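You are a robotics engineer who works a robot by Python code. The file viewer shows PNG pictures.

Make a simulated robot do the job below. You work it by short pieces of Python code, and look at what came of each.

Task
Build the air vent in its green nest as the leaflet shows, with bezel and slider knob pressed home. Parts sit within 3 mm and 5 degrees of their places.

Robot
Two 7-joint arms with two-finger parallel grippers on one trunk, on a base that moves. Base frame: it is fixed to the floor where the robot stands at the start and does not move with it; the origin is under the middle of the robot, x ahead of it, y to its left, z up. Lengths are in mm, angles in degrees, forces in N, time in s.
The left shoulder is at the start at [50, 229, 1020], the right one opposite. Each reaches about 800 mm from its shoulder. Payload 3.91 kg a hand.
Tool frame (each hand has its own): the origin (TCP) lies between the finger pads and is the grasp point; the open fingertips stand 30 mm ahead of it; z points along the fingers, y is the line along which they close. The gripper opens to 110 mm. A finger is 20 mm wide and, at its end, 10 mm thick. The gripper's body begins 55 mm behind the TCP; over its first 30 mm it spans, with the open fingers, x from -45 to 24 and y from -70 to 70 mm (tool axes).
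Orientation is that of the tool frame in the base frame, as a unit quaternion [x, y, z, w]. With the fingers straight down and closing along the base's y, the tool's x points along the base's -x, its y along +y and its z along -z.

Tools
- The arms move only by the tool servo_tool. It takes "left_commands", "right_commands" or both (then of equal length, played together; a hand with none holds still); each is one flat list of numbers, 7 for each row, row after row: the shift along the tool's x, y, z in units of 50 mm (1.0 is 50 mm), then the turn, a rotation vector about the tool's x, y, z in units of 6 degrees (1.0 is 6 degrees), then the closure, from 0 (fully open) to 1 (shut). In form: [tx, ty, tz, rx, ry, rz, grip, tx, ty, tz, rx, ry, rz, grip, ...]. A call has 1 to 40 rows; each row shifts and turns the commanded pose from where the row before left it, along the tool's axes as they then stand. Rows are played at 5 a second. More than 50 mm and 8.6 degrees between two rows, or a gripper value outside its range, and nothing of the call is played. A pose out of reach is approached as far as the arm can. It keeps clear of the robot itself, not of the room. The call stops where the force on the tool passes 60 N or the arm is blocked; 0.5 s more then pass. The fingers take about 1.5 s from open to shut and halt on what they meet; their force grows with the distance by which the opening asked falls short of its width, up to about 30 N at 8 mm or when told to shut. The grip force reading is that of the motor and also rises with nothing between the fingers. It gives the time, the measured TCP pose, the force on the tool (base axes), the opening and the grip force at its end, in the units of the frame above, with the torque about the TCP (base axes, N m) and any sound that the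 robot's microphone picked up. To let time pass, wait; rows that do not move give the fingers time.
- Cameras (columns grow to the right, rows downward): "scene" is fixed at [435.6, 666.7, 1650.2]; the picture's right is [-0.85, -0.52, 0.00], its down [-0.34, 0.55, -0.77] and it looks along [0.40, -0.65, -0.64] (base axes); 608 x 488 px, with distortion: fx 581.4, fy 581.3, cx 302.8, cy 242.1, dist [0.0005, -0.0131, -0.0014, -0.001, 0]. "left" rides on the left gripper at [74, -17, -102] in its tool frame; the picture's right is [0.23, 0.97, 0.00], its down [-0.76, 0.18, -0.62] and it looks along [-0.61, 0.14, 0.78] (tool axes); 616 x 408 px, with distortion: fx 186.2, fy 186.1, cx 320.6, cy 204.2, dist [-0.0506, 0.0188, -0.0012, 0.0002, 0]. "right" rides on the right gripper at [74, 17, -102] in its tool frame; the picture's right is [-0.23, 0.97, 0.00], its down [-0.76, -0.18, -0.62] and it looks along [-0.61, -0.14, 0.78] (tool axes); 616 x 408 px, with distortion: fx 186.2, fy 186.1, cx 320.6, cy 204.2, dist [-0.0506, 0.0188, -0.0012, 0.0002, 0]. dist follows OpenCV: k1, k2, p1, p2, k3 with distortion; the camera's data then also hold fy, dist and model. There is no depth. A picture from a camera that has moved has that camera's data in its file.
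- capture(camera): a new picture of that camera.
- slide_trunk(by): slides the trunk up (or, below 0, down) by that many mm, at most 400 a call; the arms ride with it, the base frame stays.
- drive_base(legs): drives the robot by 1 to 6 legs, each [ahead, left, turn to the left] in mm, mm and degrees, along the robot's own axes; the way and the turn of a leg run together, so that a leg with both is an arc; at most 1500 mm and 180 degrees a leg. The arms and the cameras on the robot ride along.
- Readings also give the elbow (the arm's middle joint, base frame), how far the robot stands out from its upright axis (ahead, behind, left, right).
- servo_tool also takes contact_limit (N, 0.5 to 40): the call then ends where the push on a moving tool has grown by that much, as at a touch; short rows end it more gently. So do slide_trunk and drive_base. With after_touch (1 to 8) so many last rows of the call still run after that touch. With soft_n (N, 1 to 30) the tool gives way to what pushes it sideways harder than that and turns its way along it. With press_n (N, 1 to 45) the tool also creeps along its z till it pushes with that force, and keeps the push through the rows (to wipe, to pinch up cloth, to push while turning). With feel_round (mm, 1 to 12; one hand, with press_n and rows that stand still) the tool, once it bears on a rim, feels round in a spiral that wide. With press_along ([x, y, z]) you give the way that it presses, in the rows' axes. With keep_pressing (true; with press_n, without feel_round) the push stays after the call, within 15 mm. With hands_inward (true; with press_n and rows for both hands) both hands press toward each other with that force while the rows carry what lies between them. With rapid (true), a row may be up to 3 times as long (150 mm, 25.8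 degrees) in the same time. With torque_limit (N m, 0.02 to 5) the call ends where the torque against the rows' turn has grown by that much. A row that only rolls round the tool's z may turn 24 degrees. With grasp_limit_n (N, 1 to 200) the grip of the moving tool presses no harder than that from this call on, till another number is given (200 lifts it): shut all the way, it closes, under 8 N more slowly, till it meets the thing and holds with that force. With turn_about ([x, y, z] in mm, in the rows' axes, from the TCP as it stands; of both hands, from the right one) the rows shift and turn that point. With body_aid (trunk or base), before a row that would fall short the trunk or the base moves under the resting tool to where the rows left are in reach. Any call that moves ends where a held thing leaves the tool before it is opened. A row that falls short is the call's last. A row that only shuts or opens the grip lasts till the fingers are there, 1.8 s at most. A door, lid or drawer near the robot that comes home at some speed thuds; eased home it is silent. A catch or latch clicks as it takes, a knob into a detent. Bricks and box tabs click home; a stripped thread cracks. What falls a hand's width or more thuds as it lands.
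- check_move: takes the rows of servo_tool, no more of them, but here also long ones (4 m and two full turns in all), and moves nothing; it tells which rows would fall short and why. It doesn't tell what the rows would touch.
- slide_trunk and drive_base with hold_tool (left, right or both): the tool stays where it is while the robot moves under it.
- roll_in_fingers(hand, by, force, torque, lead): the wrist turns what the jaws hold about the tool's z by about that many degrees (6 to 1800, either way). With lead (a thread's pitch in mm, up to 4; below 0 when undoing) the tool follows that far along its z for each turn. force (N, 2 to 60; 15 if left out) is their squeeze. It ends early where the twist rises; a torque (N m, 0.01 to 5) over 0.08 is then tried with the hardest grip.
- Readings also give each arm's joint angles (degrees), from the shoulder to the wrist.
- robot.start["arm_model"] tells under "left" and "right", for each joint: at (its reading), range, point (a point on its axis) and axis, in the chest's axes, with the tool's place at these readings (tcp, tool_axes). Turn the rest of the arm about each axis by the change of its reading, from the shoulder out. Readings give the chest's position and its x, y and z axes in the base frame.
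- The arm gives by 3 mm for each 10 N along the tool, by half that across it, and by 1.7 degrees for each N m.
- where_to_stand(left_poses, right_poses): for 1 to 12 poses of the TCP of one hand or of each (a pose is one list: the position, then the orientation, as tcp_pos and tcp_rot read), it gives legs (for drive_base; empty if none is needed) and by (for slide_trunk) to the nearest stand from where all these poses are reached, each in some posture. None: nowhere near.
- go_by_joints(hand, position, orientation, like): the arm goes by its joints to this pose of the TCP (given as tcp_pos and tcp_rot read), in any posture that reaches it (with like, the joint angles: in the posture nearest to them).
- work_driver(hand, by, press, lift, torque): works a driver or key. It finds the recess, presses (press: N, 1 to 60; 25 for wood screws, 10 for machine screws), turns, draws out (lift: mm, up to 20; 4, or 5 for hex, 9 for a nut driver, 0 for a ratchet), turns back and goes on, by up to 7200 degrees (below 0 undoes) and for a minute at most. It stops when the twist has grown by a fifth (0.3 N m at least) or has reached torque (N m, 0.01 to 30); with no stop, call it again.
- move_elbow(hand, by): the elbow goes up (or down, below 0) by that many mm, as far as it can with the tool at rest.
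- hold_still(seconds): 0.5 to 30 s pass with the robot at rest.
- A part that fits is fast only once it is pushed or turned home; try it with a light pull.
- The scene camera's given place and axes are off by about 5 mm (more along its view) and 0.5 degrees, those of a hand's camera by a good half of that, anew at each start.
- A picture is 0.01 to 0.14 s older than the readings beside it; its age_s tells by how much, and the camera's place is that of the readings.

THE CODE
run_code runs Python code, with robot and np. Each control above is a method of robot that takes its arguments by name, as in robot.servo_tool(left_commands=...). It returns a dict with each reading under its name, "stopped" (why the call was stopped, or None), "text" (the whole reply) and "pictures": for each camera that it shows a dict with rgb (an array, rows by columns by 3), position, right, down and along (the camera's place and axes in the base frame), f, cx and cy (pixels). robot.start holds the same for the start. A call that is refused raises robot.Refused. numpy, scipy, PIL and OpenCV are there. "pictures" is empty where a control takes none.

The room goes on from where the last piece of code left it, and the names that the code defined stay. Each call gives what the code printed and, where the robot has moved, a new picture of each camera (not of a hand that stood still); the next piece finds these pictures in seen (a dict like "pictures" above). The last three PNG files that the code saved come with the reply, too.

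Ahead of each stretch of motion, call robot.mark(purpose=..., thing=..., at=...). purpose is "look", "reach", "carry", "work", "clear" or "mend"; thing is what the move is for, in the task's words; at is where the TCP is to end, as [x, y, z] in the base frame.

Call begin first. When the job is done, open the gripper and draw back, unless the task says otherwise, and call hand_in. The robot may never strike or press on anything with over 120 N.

Request:
begin()

```text
The code runs in /workdir/runs/start0.
time: 0.0
left_tcp_pos: [412.9, -46.9, 1098.8]
left_tcp_rot: [0.0, 1.0, 0.0, 0.0]
left_wrist_force: [-0.4, 0.5, 0.6]
left_moment: [-0.01, 0.04, 0.03]
left_finger_gap: 110.3
left_grip_force: 0.1
left_joint angles: [117.2, 0.5, -75.4, 67.4, -68.8, 112.7, -105.3]
left_elbow: [323.2, 209.9, 1166.0]
right_tcp_pos: [314.9, -362.8, 1193.3]
right_tcp_rot: [0.0, 1.0, 0.0, 0.0]
right_wrist_force: [0.4, 0.1, -0.2]
right_moment: [0.01, -0.01, 0.01]
right_finger_gap: 109.7
right_grip_force: 0.0
right_joint angles: [1.1, 133.9, 31.4, 87.1, -41.9, 115.2, -159.0]
right_elbow: [64.6, -443.9, 1242.3]
trunk travel left (down, up): [-240.0, 263.0]
robot x, y, heading: [0.8, -1.8, 0.1]
stands out: [459.0, 295.0, 295.0, 516.0]
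chest position: [-1.0, 0.3, 1019.4]
chest axes: [[1.0, 0.0, 0.0], [0.0, 1.0, 0.0], [0.0, 0.0, 1.0]]
at 0 s; pictures: scene, right, left
```

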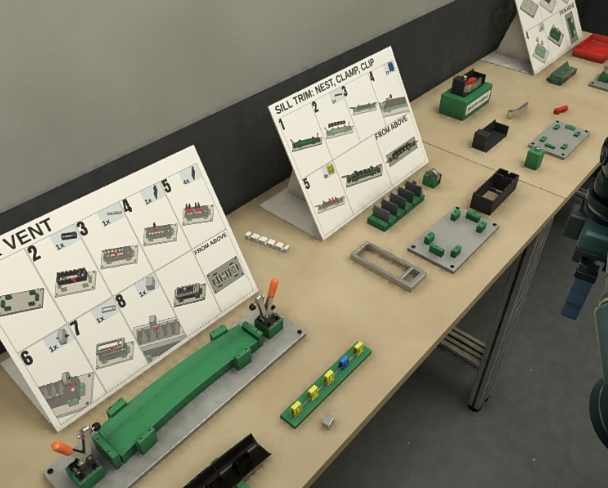

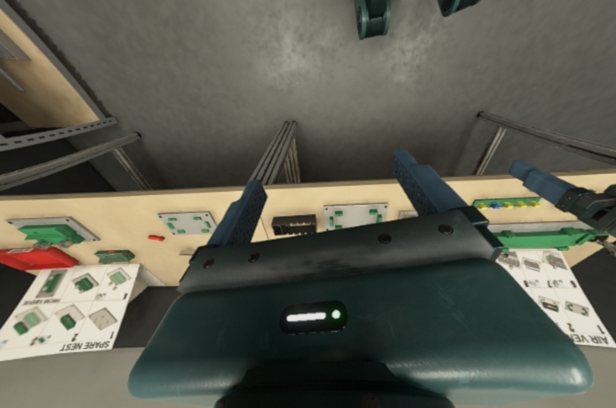

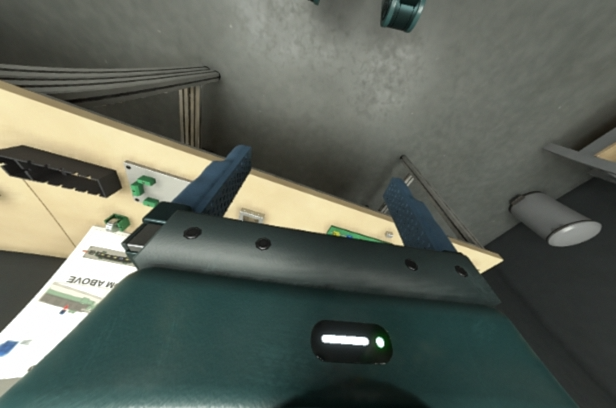

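```python
from PIL import Image
import cv2, os
print(os.getcwd())
print(robot.start.keys())
P=robot.start['pictures']
for k,v in P.items():
    print(k,{a:(b if a!='rgb' else b.shape) for a,b in v.items()})
def crop(p,box,s,name):
    rgb=p['rgb'] if isinstance(p,dict) else p
    im=Image.fromarray(np.asarray(rgb).astype(np.uint8)).crop(box)
    im=im.resize((int(im.width*s),int(im.height*s)),Image.BICUBIC); im.save(name)
crop(P['scene'],(0,130,280,440),4,'a.png')
crop(P['scene'],(330,130,560,310),6,'b.png')
crop(P['scene'],(400,0,608,190),6,'c.png')
print(robot.start['arm_model'])
```

```text
/workdir/runs/start0
dict_keys(['stopped', 'text', 'time', 'left_tcp_pos', 'left_tcp_rot', 'left_wrist_force', 'left_moment', 'left_finger_gap', 'left_grip_force', 'left_joint angles', 'left_elbow', 'right_tcp_pos', 'right_tcp_rot', 'right_wrist_force', 'right_moment', 'right_finger_gap', 'right_grip_force', 'right_joint angles', 'right_elbow', 'trunk travel left (down, up)', 'robot x, y, heading', 'stands out', 'chest position', 'chest axes', 'pictures', 'arm_model'])
scene {'position': array([ 435.6,  666.7, 1650.2]), 'right': array([-0.8514, -0.5245,  0.    ]), 'down': array([-0.3373,  0.5476, -0.7657]), 'along': array([ 0.4016, -0.6519, -0.6432]), 'f': 581.4, 'cx': 302.8, 'cy': 242.1, 'fy': 581.3, 'dist': array([ 0.0005, -0.0131, -0.0014, -0.001 ,  0.    ]), 'model': 'radial', 'age_s': 0.032, 'rgb': (488, 608, 3)}
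right {'position': array([ 240.7, -344.5, 1296.2]), 'right': array([0.2268, 0.974 , 0.0014]), 'down': array([ 0.7612, -0.1781,  0.6235]), 'along': array([ 0.6076, -0.1404, -0.7818]), 'f': 186.2, 'cx': 320.6, 'cy': 204.2, 'fy': 186.1, 'dist': array([-0.0506,  0.0188, -0.0012,  0.0002,  0.    ]), 'model': 'radial', 'age_s': 0.021, 'rgb': (408, 616, 3)}
left {'position': array([ 340.1,  -63.2, 1200.6]), 'right': array([-2.259e-01,  9.742e-01,  1.000e-04]), 'down': array([0.7619, 0.1766, 0.6233]), 'along': array([ 0.6071,  0.1409, -0.782 ]), 'f': 186.2, 'cx': 320.6, 'cy': 204.2, 'fy': 186.1, 'dist': array([-0.0506,  0.0188, -0.0012,  0.0002,  0.    ]), 'model': 'radial', 'age_s': 0.035, 'rgb': (408, 616, 3)}
{'left': {'at': [117.16, 0.51, -75.44, 67.38, -68.79, 112.68, -105.27], 'range': [[-66.0, 170.0], [-23.0, 147.0], [-147.0, 147.0], [2.0, 144.0], [-164.0, 164.0], [-115.0, 115.0], [-172.0, 172.0]], 'point': [[50.0, 164.6, 0.0], [50.0, 229.0, 0.0], [132.7, 229.8, 42.4], [323.7, 212.4, 146.1], [364.3, 134.6, 189.8], [413.9, -47.0, 268.4], [413.9, -47.0, 213.4]], 'axis': [[0.0, -1.0, 0.0], [-0.4565, 0.0, 0.8897], [-0.8897, -0.0089, -0.4565], [0.4438, -0.2514, -0.8601], [-0.2433, 0.89, -0.3857], [0.9646, 0.2636, 0.0], [0.0, 0.0001, 1.0]], 'slides': [False, False, False, False, False, False, False], 'tcp': [413.9, -47.0, 78.4], 'tool_axes': [[-1.0, -0.0003, 0.0], [-0.0003, 1.0, -0.0001], [0.0, -0.0001, -1.0]]}, 'right': {'at': [1.09, 133.95, 31.37, 87.09, -41.92, 115.16, -159.0], 'range': [[-66.0, 170.0], [-23.0, 147.0], [-147.0, 147.0], [2.0, 144.0], [-164.0, 164.0], [-115.0, 115.0], [-172.0, 172.0]], 'point': [[50.0, -164.6, 0.0], [50.0, -229.0, 0.0], [48.8, -296.0, 64.5], [62.8, -445.0, 222.9], [142.8, -428.6, 277.2], [315.1, -362.5, 364.1], [315.2, -362.4, 309.1]], 'axis':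 [[0.0, -1.0, 0.0], [-0.9998, 0.0, -0.0191], [-0.0132, -0.72, 0.6938], [-0.5322, 0.5925, 0.6047], [0.8448, 0.3242, 0.4257], [-0.3585, 0.9335, 0.0003], [0.0004, 0.0005, -1.0]], 'slides': [False, False, False, False, False, False, False], 'tcp': [315.2, -362.4, 174.1], 'tool_axes': [[-1.0, -0.0002, -0.0004], [-0.0002, 1.0, 0.0005], [0.0004, 0.0005, -1.0]]}}
at 0 s; pictures: a.png, b.png, c.png
```

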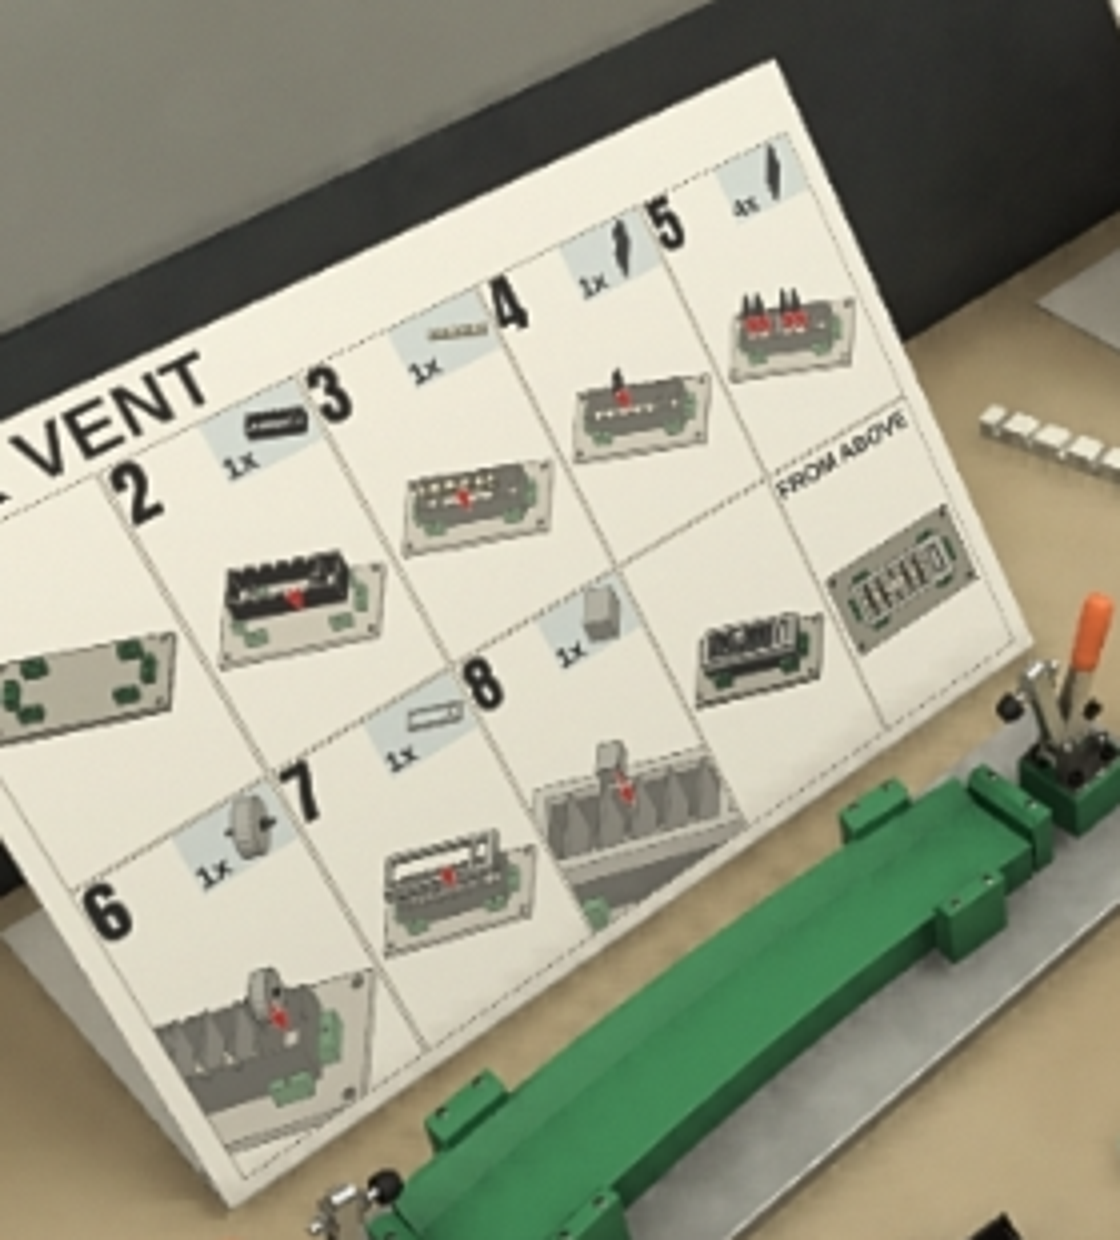

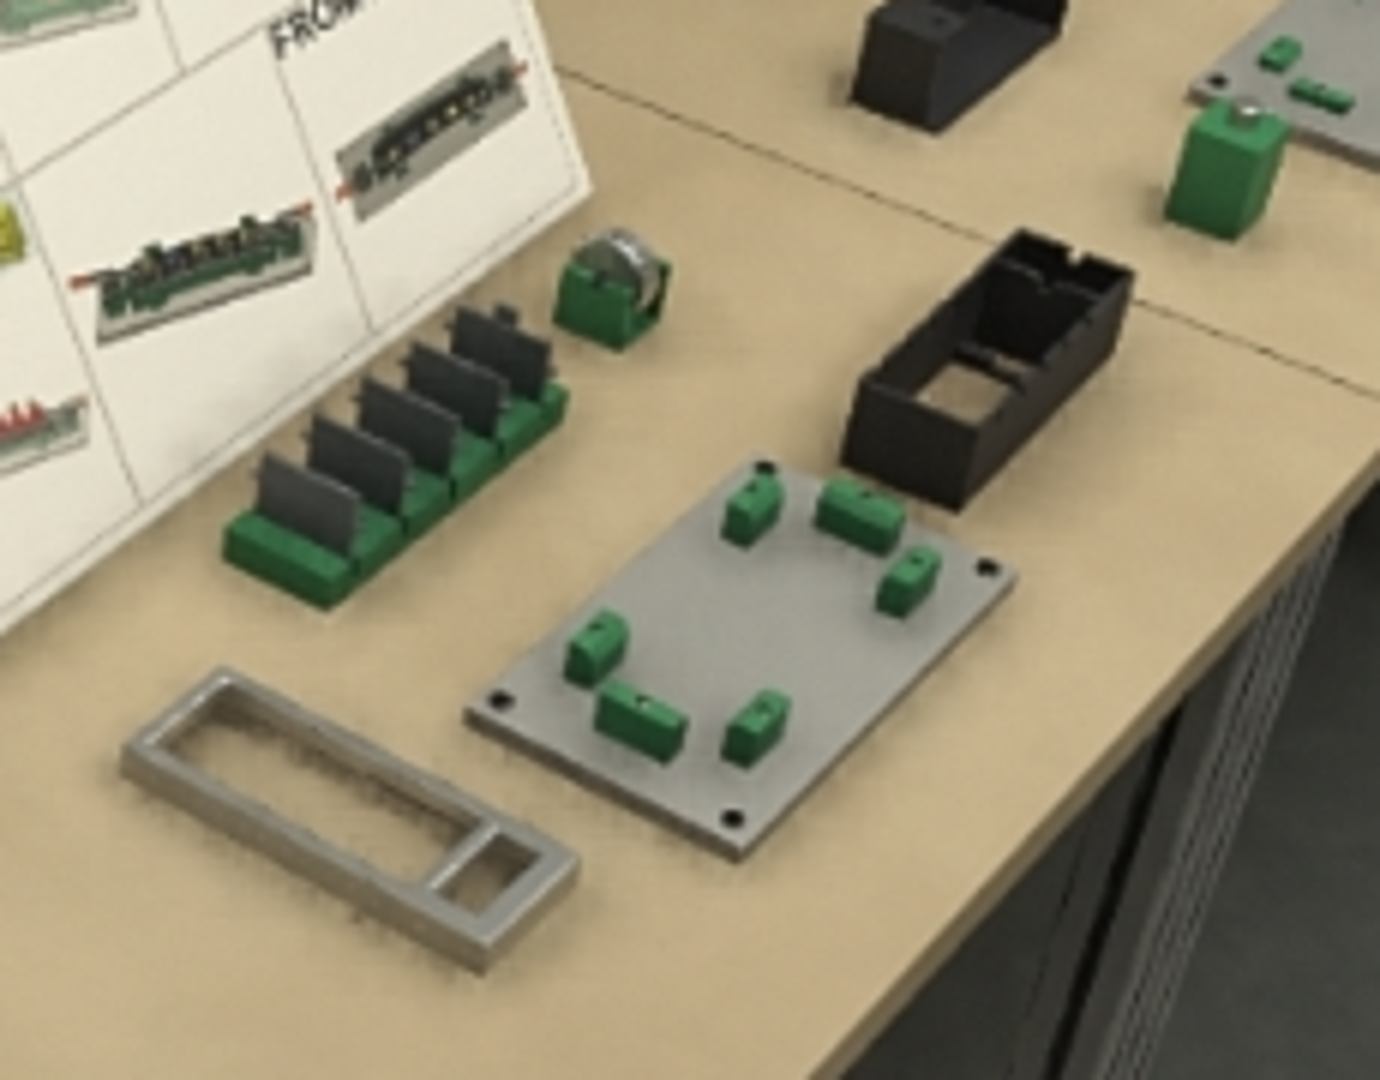

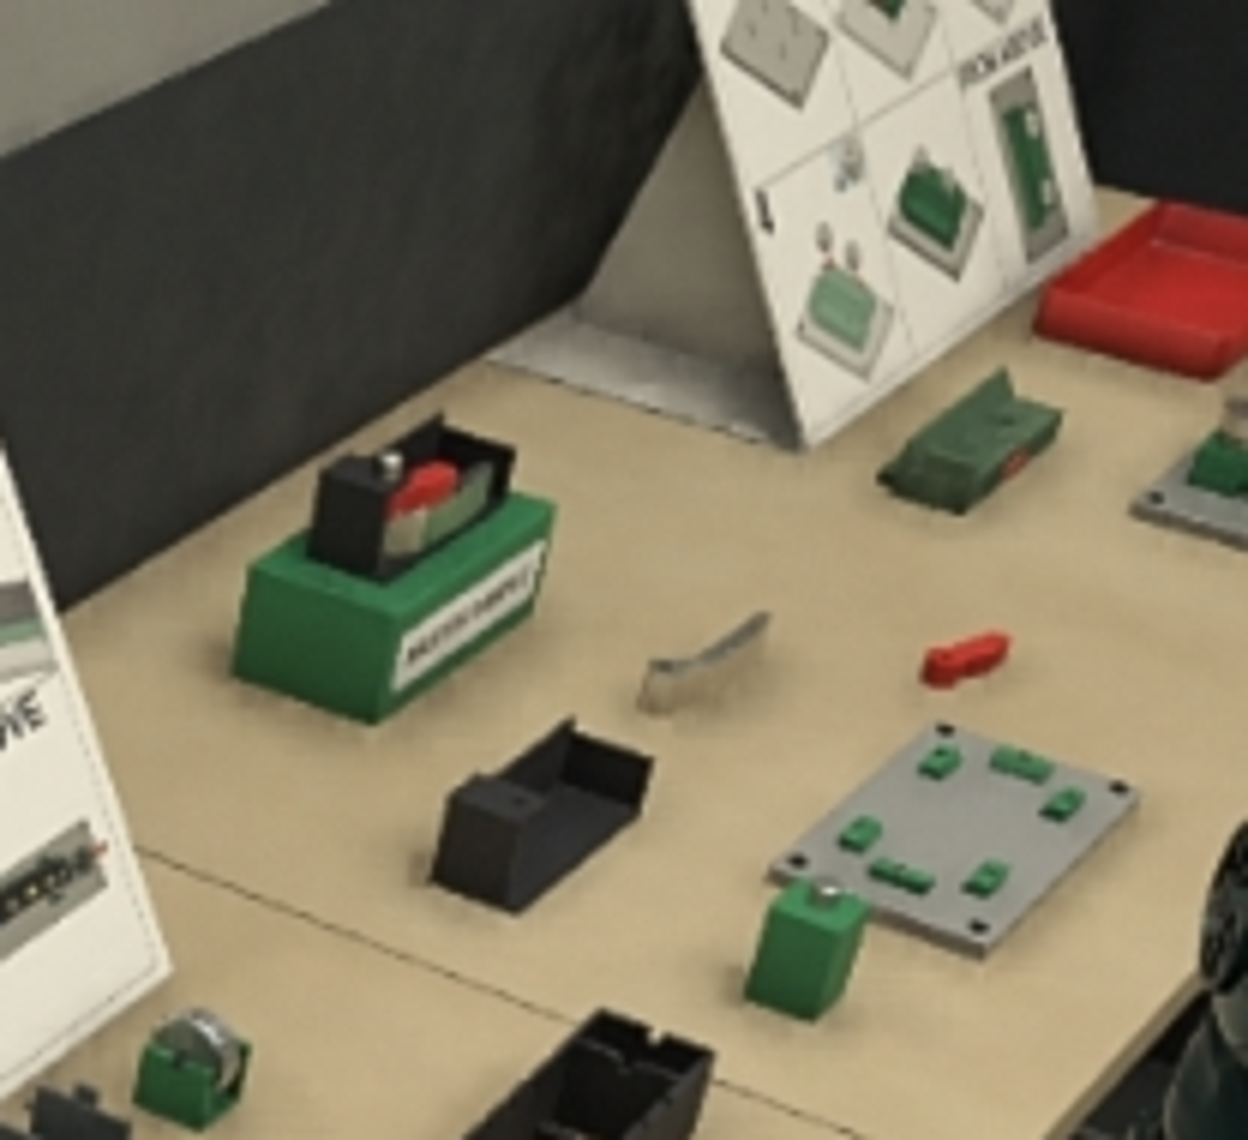

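```python
def avgcap(cam,n=8):
    acc=None
    for i in range(n):
        r=robot.capture(camera=cam); p=r['pictures'][cam]
        a=p['rgb'].astype(np.float32); acc=a if acc is None else acc+a
    p=dict(p); p['rgb']=acc/n
    return p
S0=avgcap('scene',12)
r=robot.capture(camera='scene'); print(r['text'])
print(np.abs(S0['rgb']-r['pictures']['scene']['rgb']).mean())
def crop(p,box,s,name,gamma=1.0):
    rgb=p['rgb'] if isinstance(p,dict) else p
    a=np.asarray(rgb).astype(np.float32)[box[1]:box[3],box[0]:box[2]]
    a=cv2.resize(a,None,fx=s,fy=s,interpolation=cv2.INTER_LANCZOS4)
    a=255*(np.clip(a,0,255)/255)**gamma
    Image.fromarray(a.astype(np.uint8)).save(name)
crop(S0,(45,195,145,305),11,'a.png')
crop(S0,(130,160,230,260),12,'b.png')
crop(S0,(160,230,260,320),12,'c.png')
```

```text
taken
0.63557965
at 0 s; pictures: a.png, b.png, c.png
```

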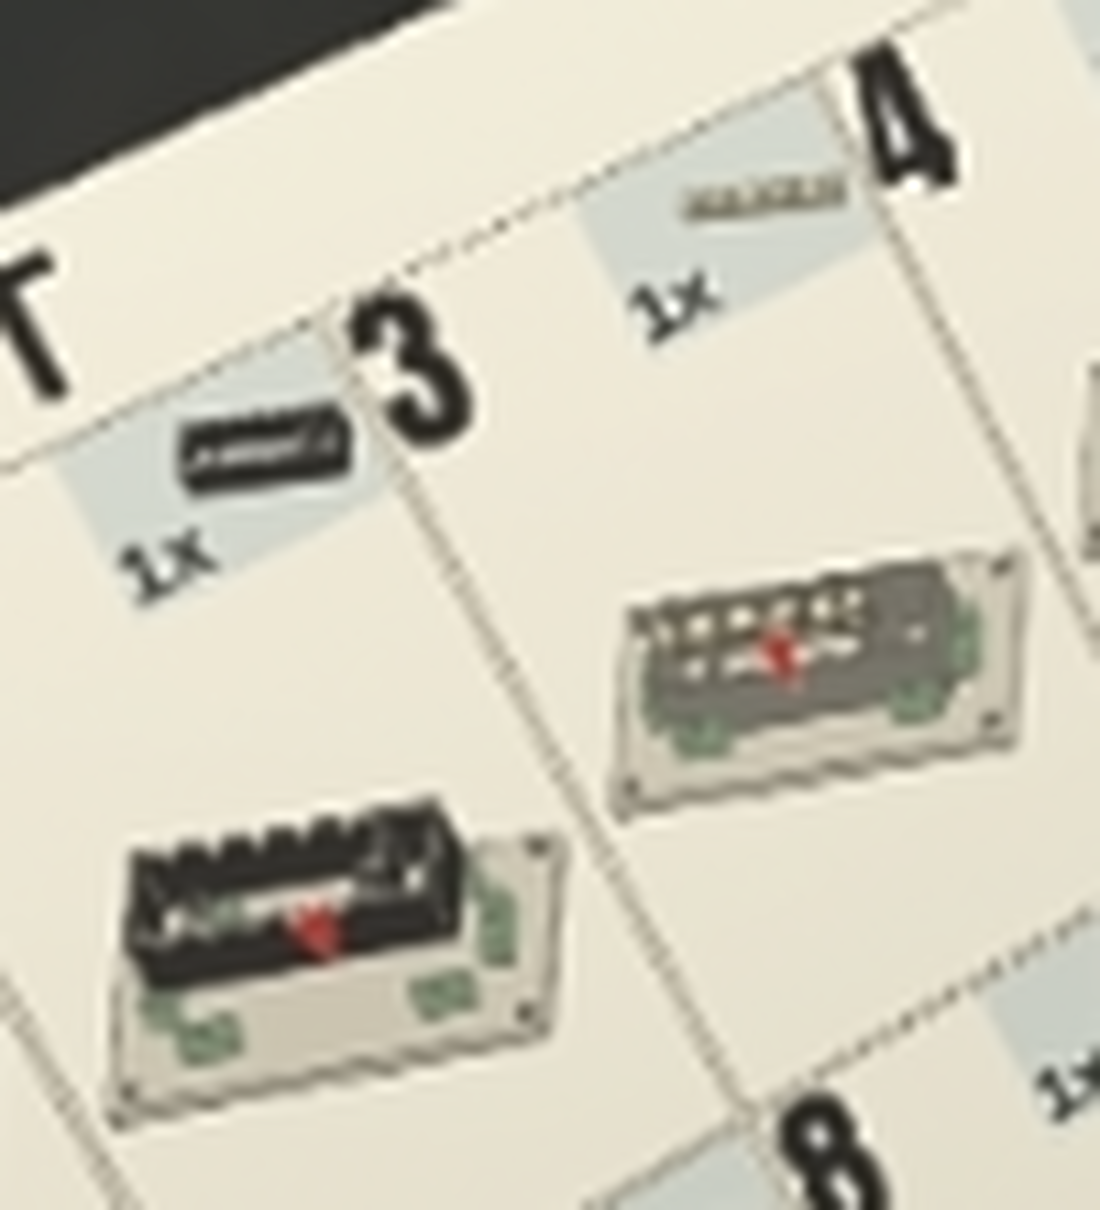

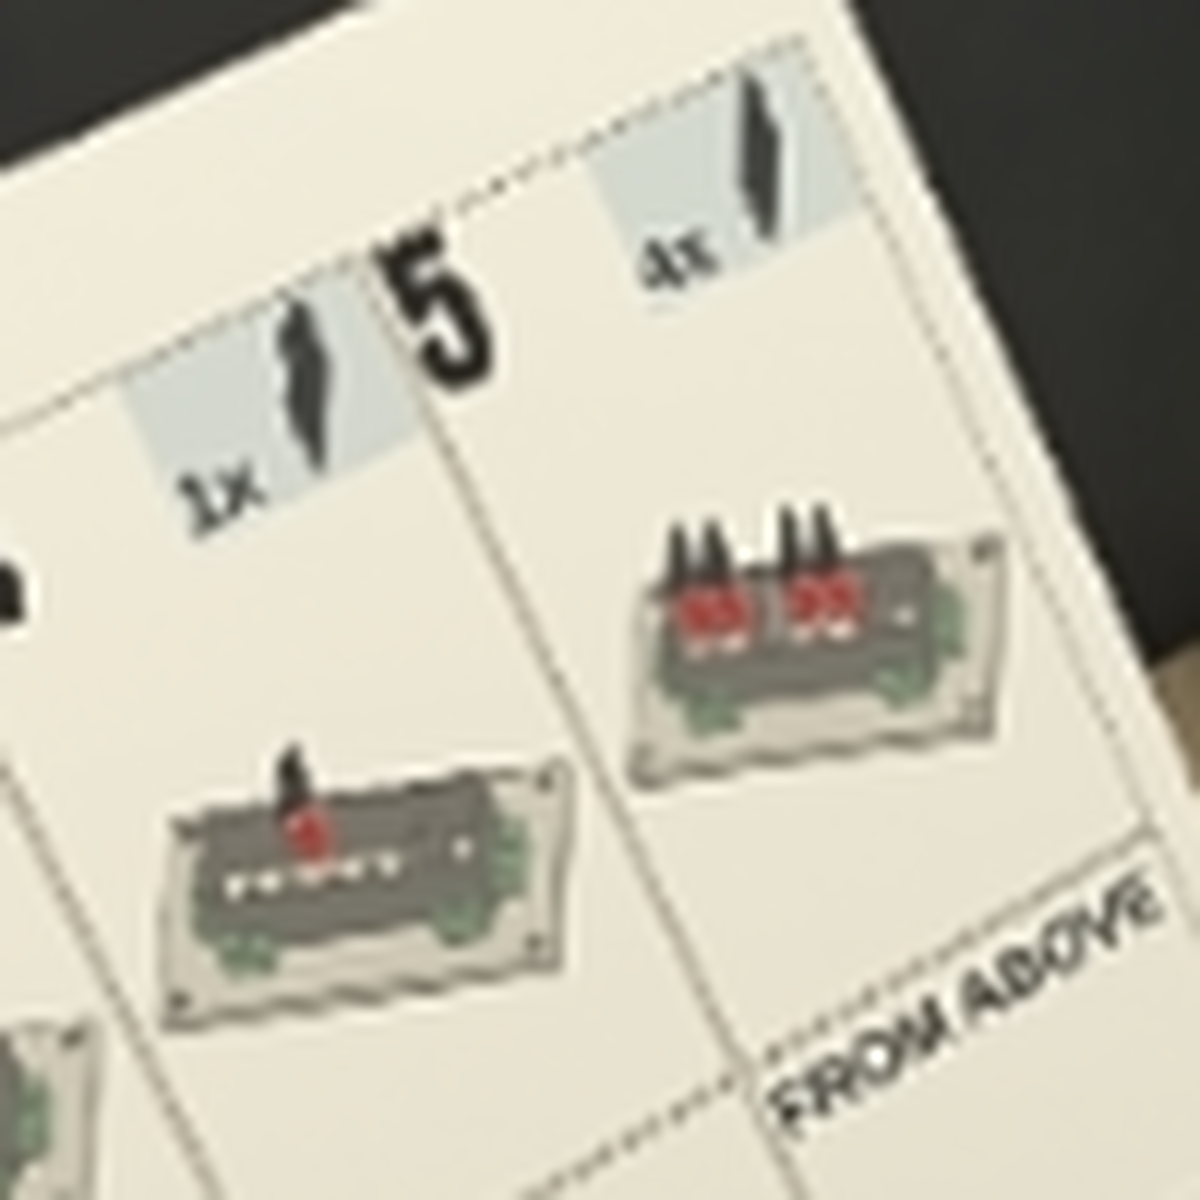

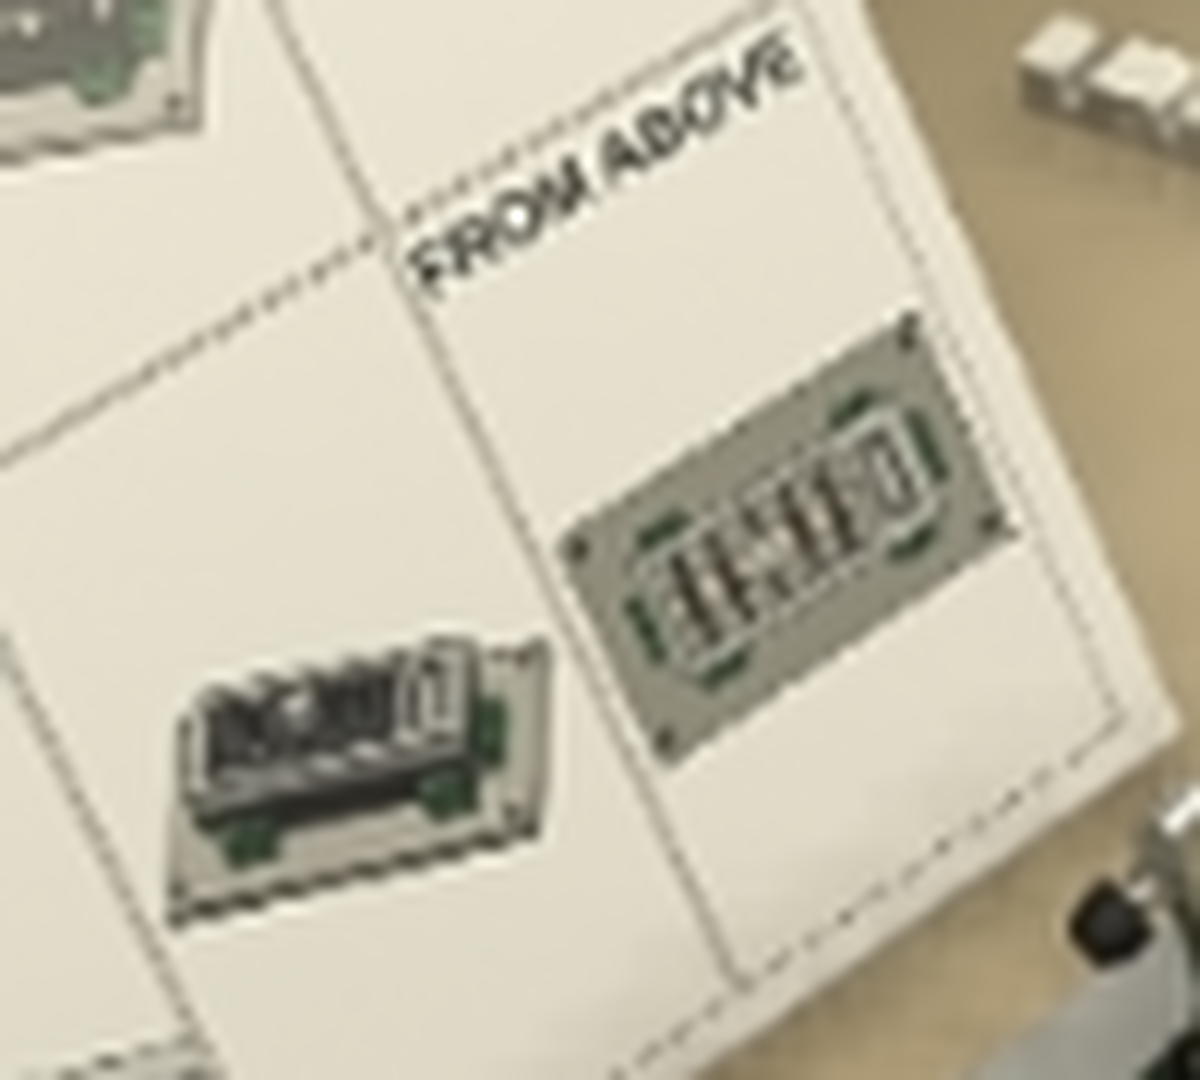

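```python
crop(S0,(15,265,195,425),7,'a.png')
crop(S0,(235,220,305,265),16,'b.png')
crop(S0,(460,155,530,225),16,'c.png',gamma=0.55)
```

```text
at 0 s; pictures: a.png, b.png, c.png
```

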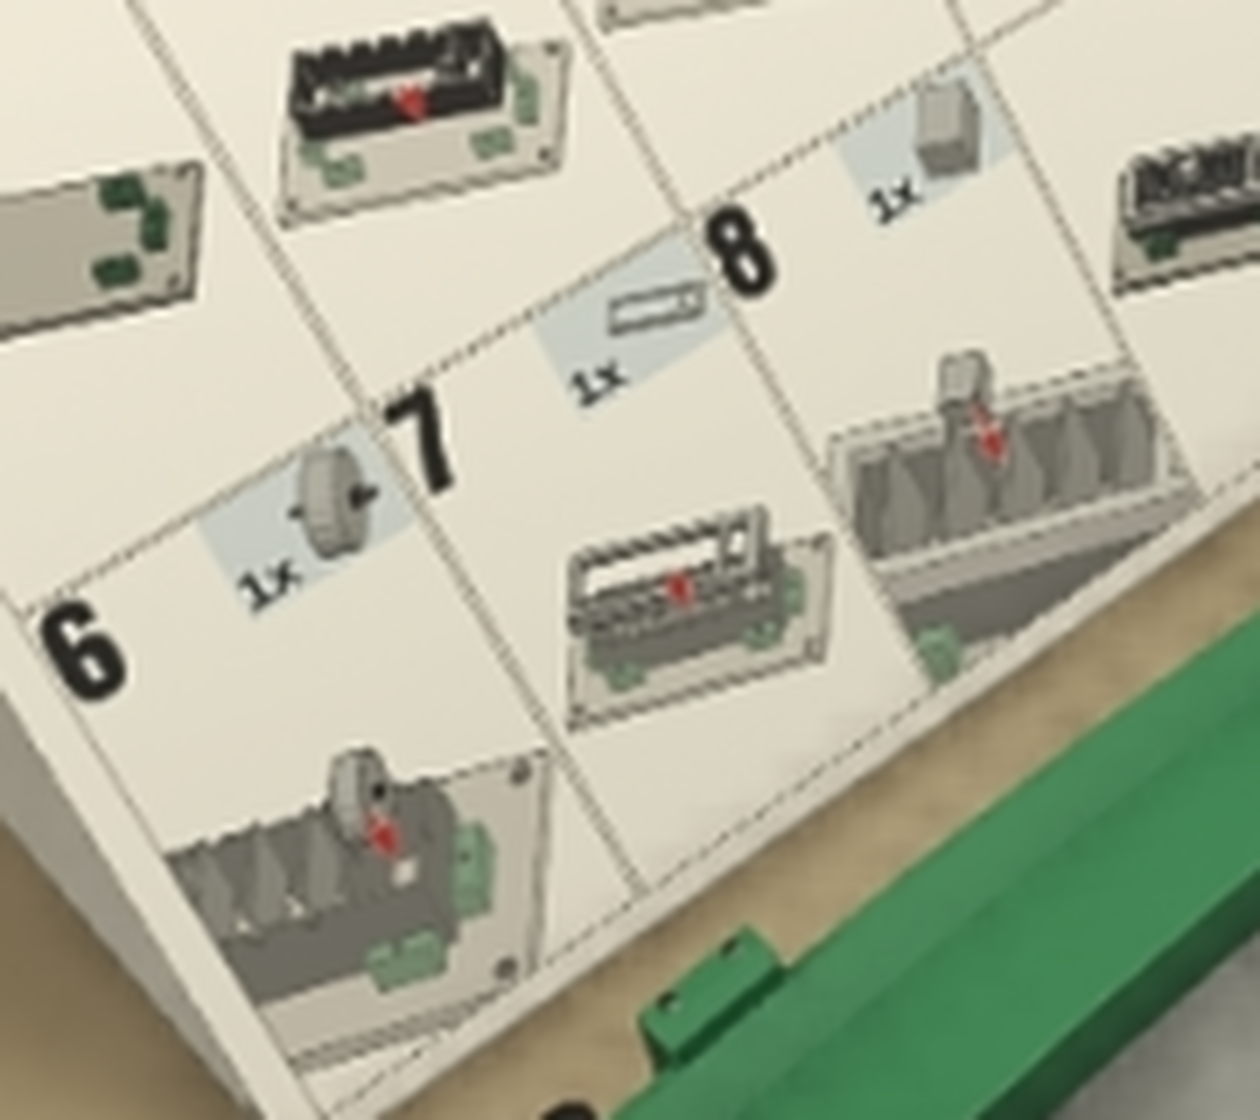

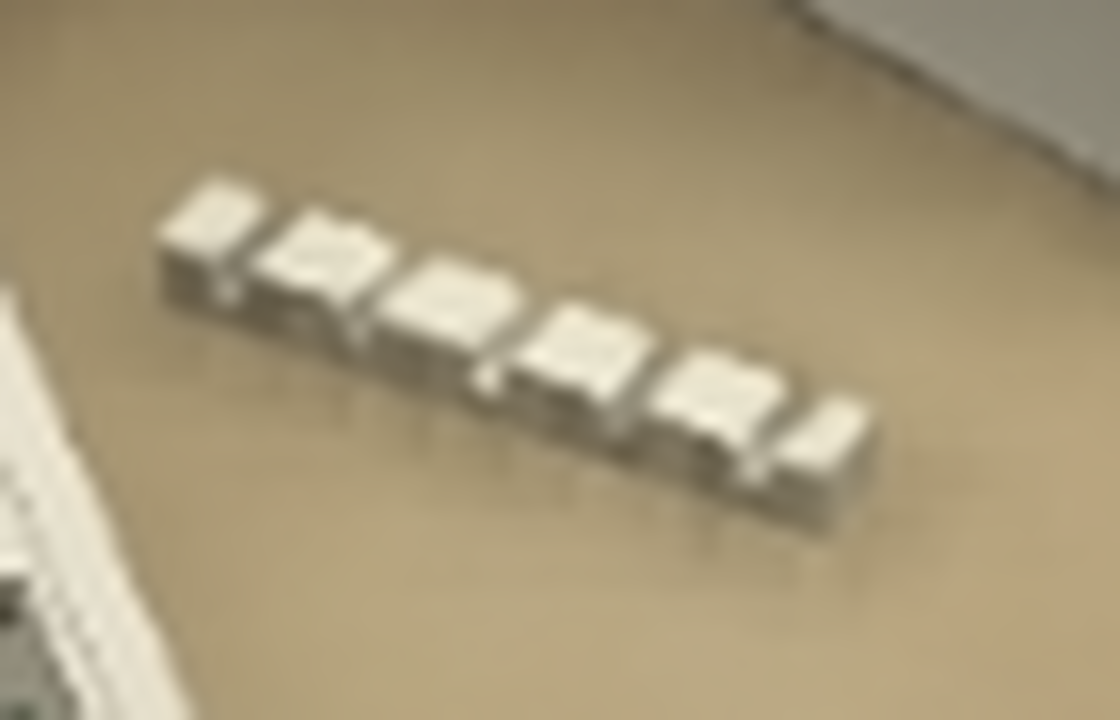

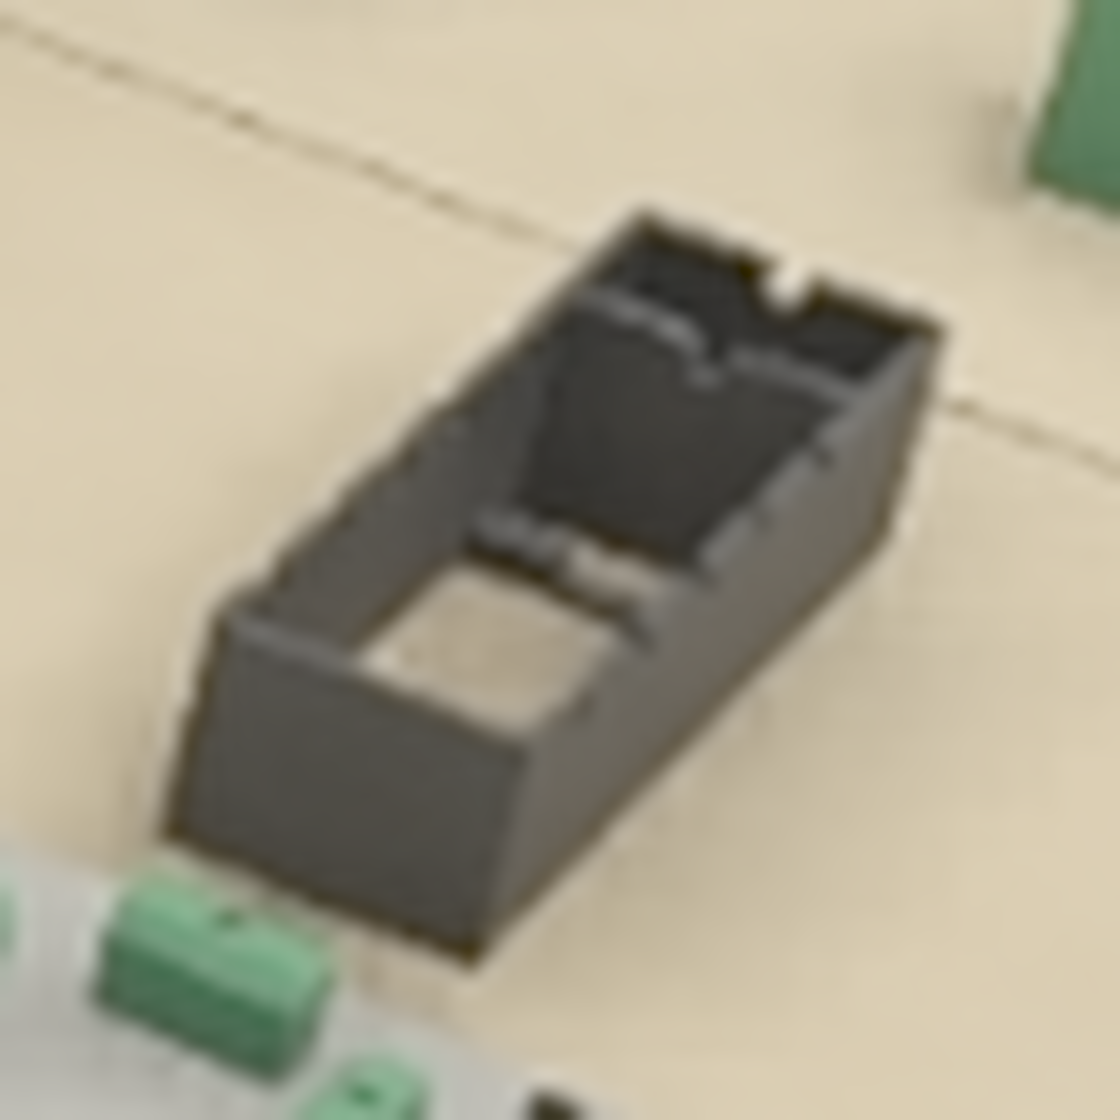

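```python
L0=avgcap('left',8); R0=avgcap('right',8)
crop(S0,(360,160,450,240),14,'a.png',gamma=0.7)
crop(L0,(0,120,200,250),7,'b.png',gamma=0.6)
crop(R0,(260,185,560,275),5,'c.png',gamma=0.7)
```

```text
at 0 s; pictures: a.png, b.png, c.png
```

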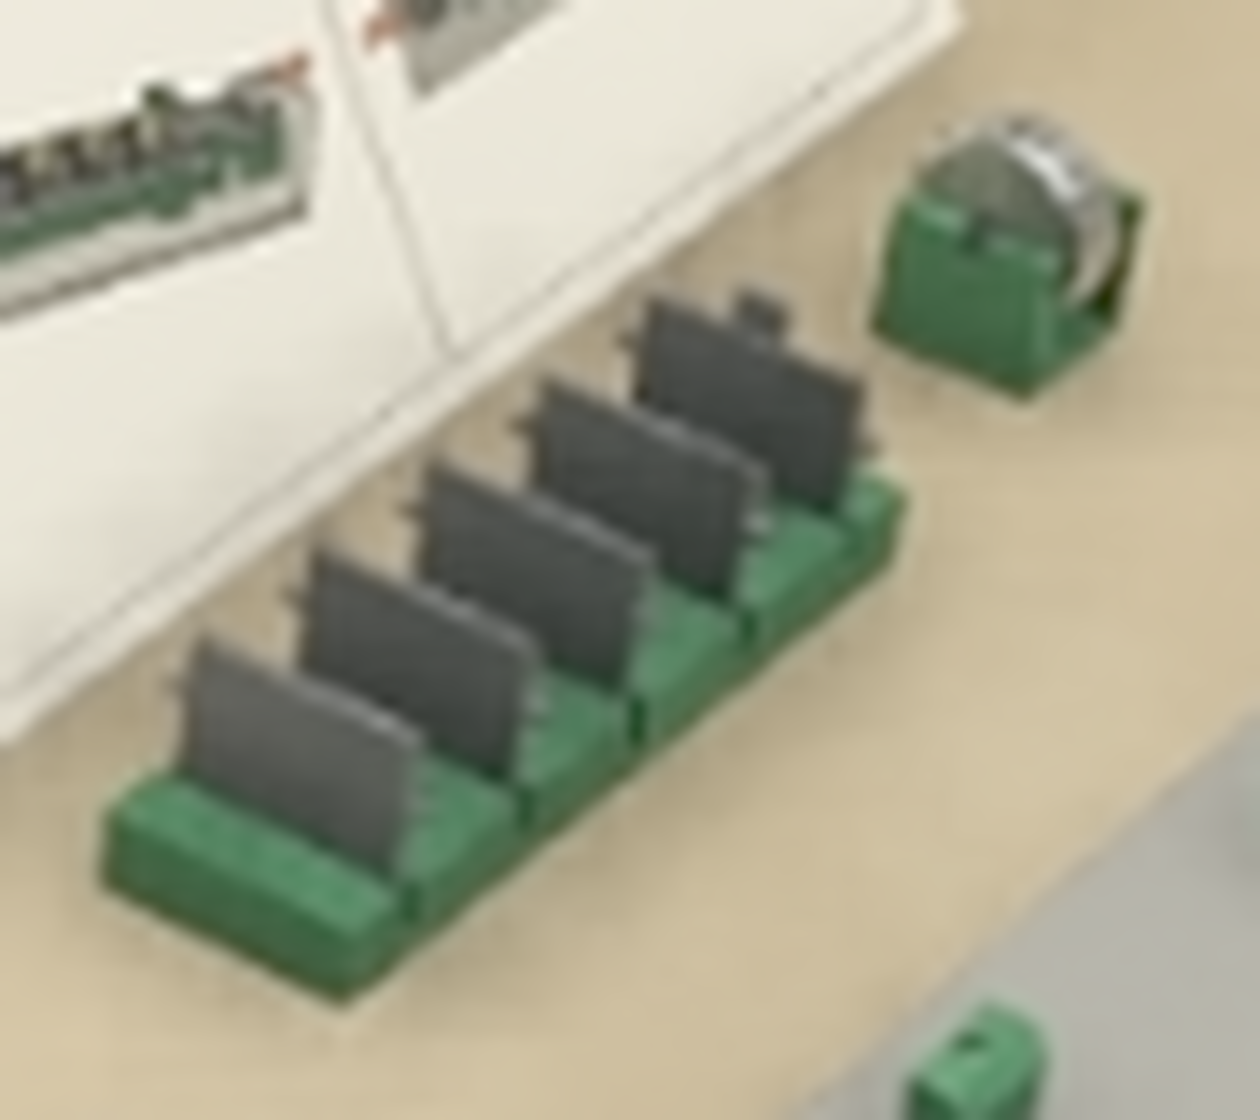

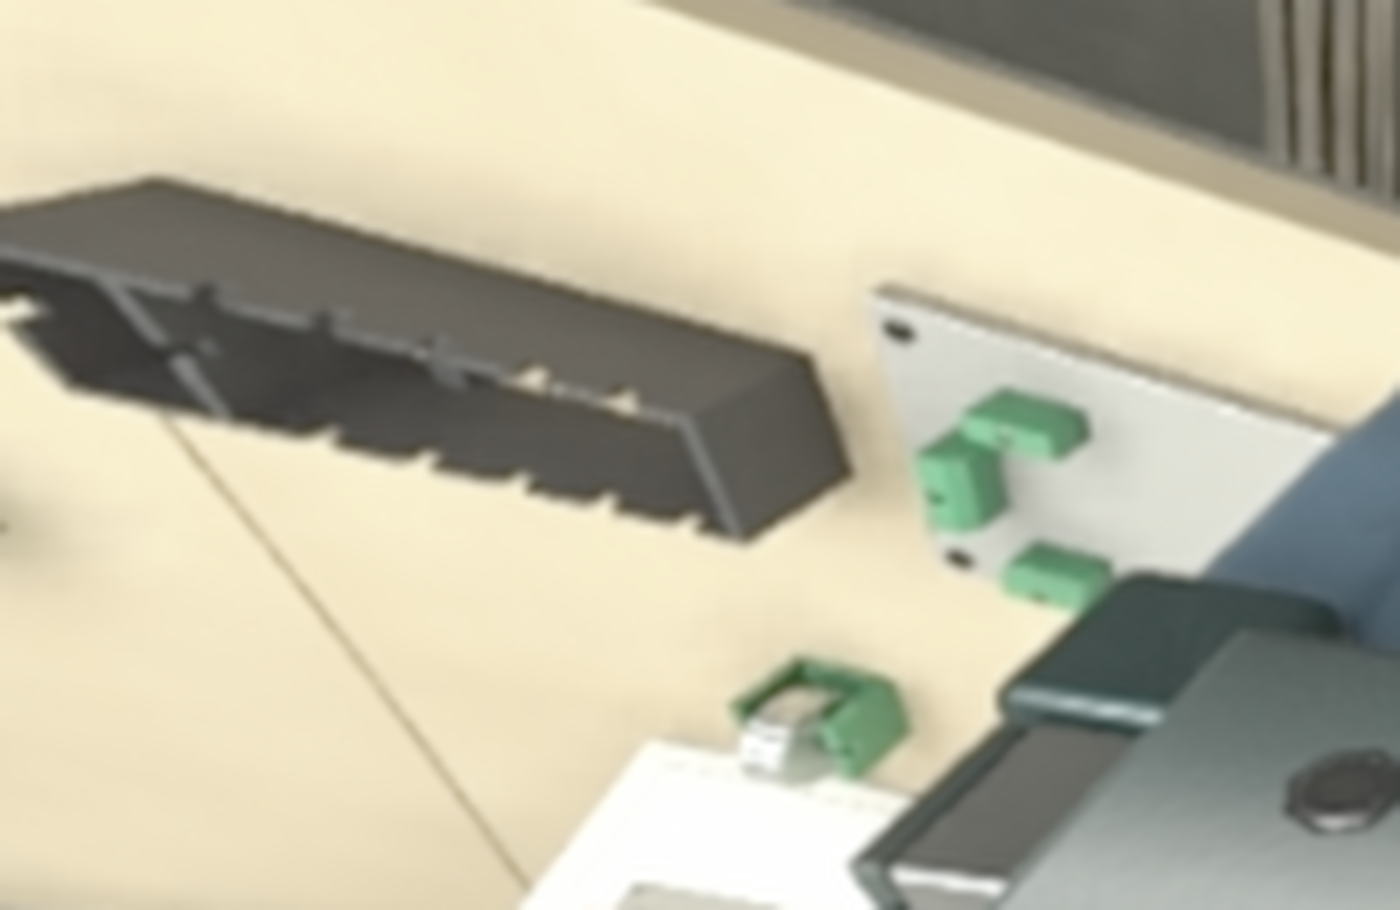

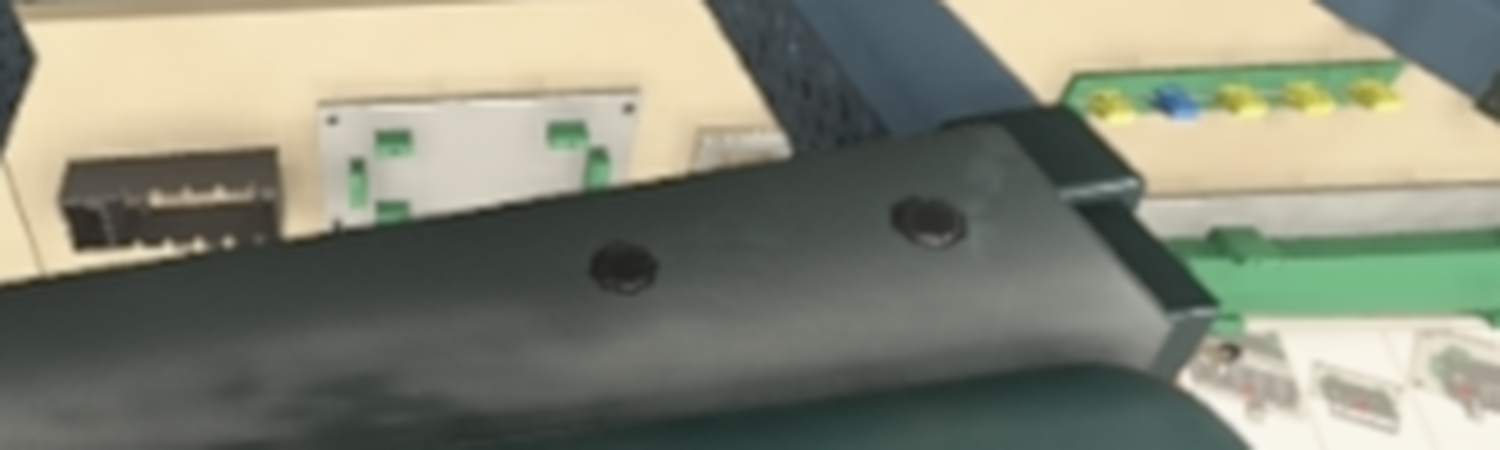

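```python
from scipy.spatial.transform import Rotation as Rot
from scipy.optimize import least_squares
np.set_printoptions(precision=2,suppress=True,linewidth=160)
def KK(p): return np.array([[p['f'],0,p['cx']],[0,p.get('fy',p['f']),p['cy']],[0,0,1.]])
def RR(p):
    M=np.stack([p['right'],p['down'],p['along']],1).astype(float)
    u,s,vt=np.linalg.svd(M); return u@vt
def ray(p,uv):
    x=cv2.undistortPointsIter(np.array([[uv]],float),KK(p),np.array(p['dist'],float),None,None,(cv2.TERM_CRITERIA_COUNT|cv2.TERM_CRITERIA_EPS,100,1e-9))[0,0]
    d=RR(p)@np.array([x[0],x[1],1.]); return np.array(p['position'],float),d/np.linalg.norm(d)
def proj(p,X):
    X=np.atleast_2d(np.array(X,float)); c=(X-p['position'])@RR(p)
    x=c[:,0]/c[:,2]; y=c[:,1]/c[:,2]; k1,k2,p1,p2,k3=p['dist']; r2=x*x+y*y
    f=1+k1*r2+k2*r2**2+k3*r2**3
    xd=x*f+2*p1*x*y+p2*(r2+2*x*x); yd=y*f+p1*(r2+2*y*y)+2*p2*x*y
    return np.stack([p['f']*xd+p['cx'],p['fy']*yd+p['cy']],1)
def onz(p,uv,z):
    o,d=ray(p,uv); return o+d*(z-o[2])/d[2]
def tri(obs):
    A=np.zeros((3,3));b=np.zeros(3)
    for p,uv in obs:
        o,d=ray(p,uv); M=np.eye(3)-np.outer(d,d); A+=M;b+=M@o
    X=np.linalg.solve(A,b)
    return X,[np.round(proj(p,X)[0]-uv,2) for p,uv in obs]
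def cp(box,s,x,y): return np.array([box[0]+(x+.5)/s-.5,box[1]+(y+.5)/s-.5])
def blob(p,uv,r=3,dark=True):
    g=np.asarray(p['rgb'],float).mean(2); u,v=int(round(uv[0])),int(round(uv[1]))
    w=g[v-r:v+r+1,u-r:u+r+1]; 
    w=(np.percentile(w,75)-w) if dark else (w-np.percentile(w,25))
    w=np.clip(w-0.35*w.max(),0,None)
    yy,xx=np.mgrid[v-r:v+r+1,u-r:u+r+1]
    return np.array([(w*xx).sum()/w.sum(),(w*yy).sum()/w.sum()])
sc={'FR':(457,207.5),'NR':(494.2,224.2),'NL':(451.7,265.8),'FL':(412.8,246.2)}
sc={k:blob(S0,v) for k,v in sc.items()}; print(sc)
lN=blob(L0,cp((0,120),7,898,330)); lF=blob(L0,cp((0,120),7,958,558))
rNR=blob(R0,cp((260,185),5,332,120),2); rNL=blob(R0,cp((260,185),5,628,107),2)
print(tri([(S0,sc['NR']),(L0,lN),(R0,rNR)]))
print(tri([(L0,lN),(R0,rNR)]))
print(tri([(S0,sc['FR']),(L0,lF)]))
print(tri([(S0,sc['NL']),(R0,rNL)]))
```

```text
{'FR': array([456.73, 208.69]), 'NR': array([493.97, 224.14]), 'NL': array([451.62, 266.06]), 'FL': array([412.84, 246.31])}
(array([ 602.35, -412.65,  857.44]), [array([ 1.21, -0.41]), array([2.52, 0.94]), array([-0.56,  0.09])])
(array([ 596.02, -409.75,  864.67]), [array([-0.04,  0.15]), array([-0.01, -0.11])])
(array([ 698.49, -438.46,  848.22]), [array([ 0.13, -1.21]), array([ 1.3 , -0.65])])
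(array([ 635.34, -231.8 ,  856.58]), [array([-0.1 , -0.18]), array([ 0.02, -0.13])])
at 0 s; pictures: none, as the robot has not moved
```

```python
def ortho(p,x0,x1,y0,y1,z,s,name=None,gamma=1.0,grid=50):
    # picture: up = +x, left = +y
    xs=np.arange(x1,x0,-1/s); ys=np.arange(y1,y0,-1/s)
    X,Y=np.meshgrid(xs,ys,indexing='ij')
    uv=proj(p,np.stack([X.ravel(),Y.ravel(),np.full(X.size,z)],1)).reshape(X.shape+(2,)).astype(np.float32)
    im=cv2.remap(np.asarray(p['rgb'],np.float32),uv[...,0],uv[...,1],cv2.INTER_CUBIC)
    im=(255*(np.clip(im,0,255)/255)**gamma).astype(np.uint8).copy()
    if grid:
        for x in np.arange(np.ceil(x0/grid)*grid,x1,grid):
            r=int(round((x1-x)*s)); cv2.line(im,(0,r),(14,r),(255,0,0),1); cv2.putText(im,str(int(x)),(16,r+4),0,0.45,(255,0,0),1)
            for y in np.arange(np.ceil(y0/grid)*grid,y1,grid):
                c=int(round((y1-y)*s)); cv2.drawMarker(im,(c,r),(255,0,0),cv2.MARKER_CROSS,5,1)
        for y in np.arange(np.ceil(y0/grid)*grid,y1,grid):
            c=int(round((y1-y)*s)); cv2.line(im,(c,0),(c,14),(255,0,0),1); cv2.putText(im,str(int(y)),(c-14,28),0,0.45,(255,0,0),1)
    if name: Image.fromarray(im).save(name)
    return im
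ortho(S0,450,1150,-700,400,850,1.4,'a.png')
for k,v in sc.items(): print(k,onz(S0,v,857))
print('knob',onz(S0,(328,424),856),'bar',onz(S0,(245.5,238.5),850),onz(S0,(286,252.5),850))
crop(S0,(310,405,350,440),24,'b.png')
```

```text
FR [ 694.25 -421.78  857.  ]
NR [ 604.27 -410.39  857.  ]
NL [ 634.87 -230.91  857.  ]
FL [ 726.48 -246.89  857.  ]
knob [668.4  214.26 856.  ] bar [1046.71  -89.86  850.  ] [947.45 -97.06 850.  ]
at 0 s; pictures: a.png, b.png
```

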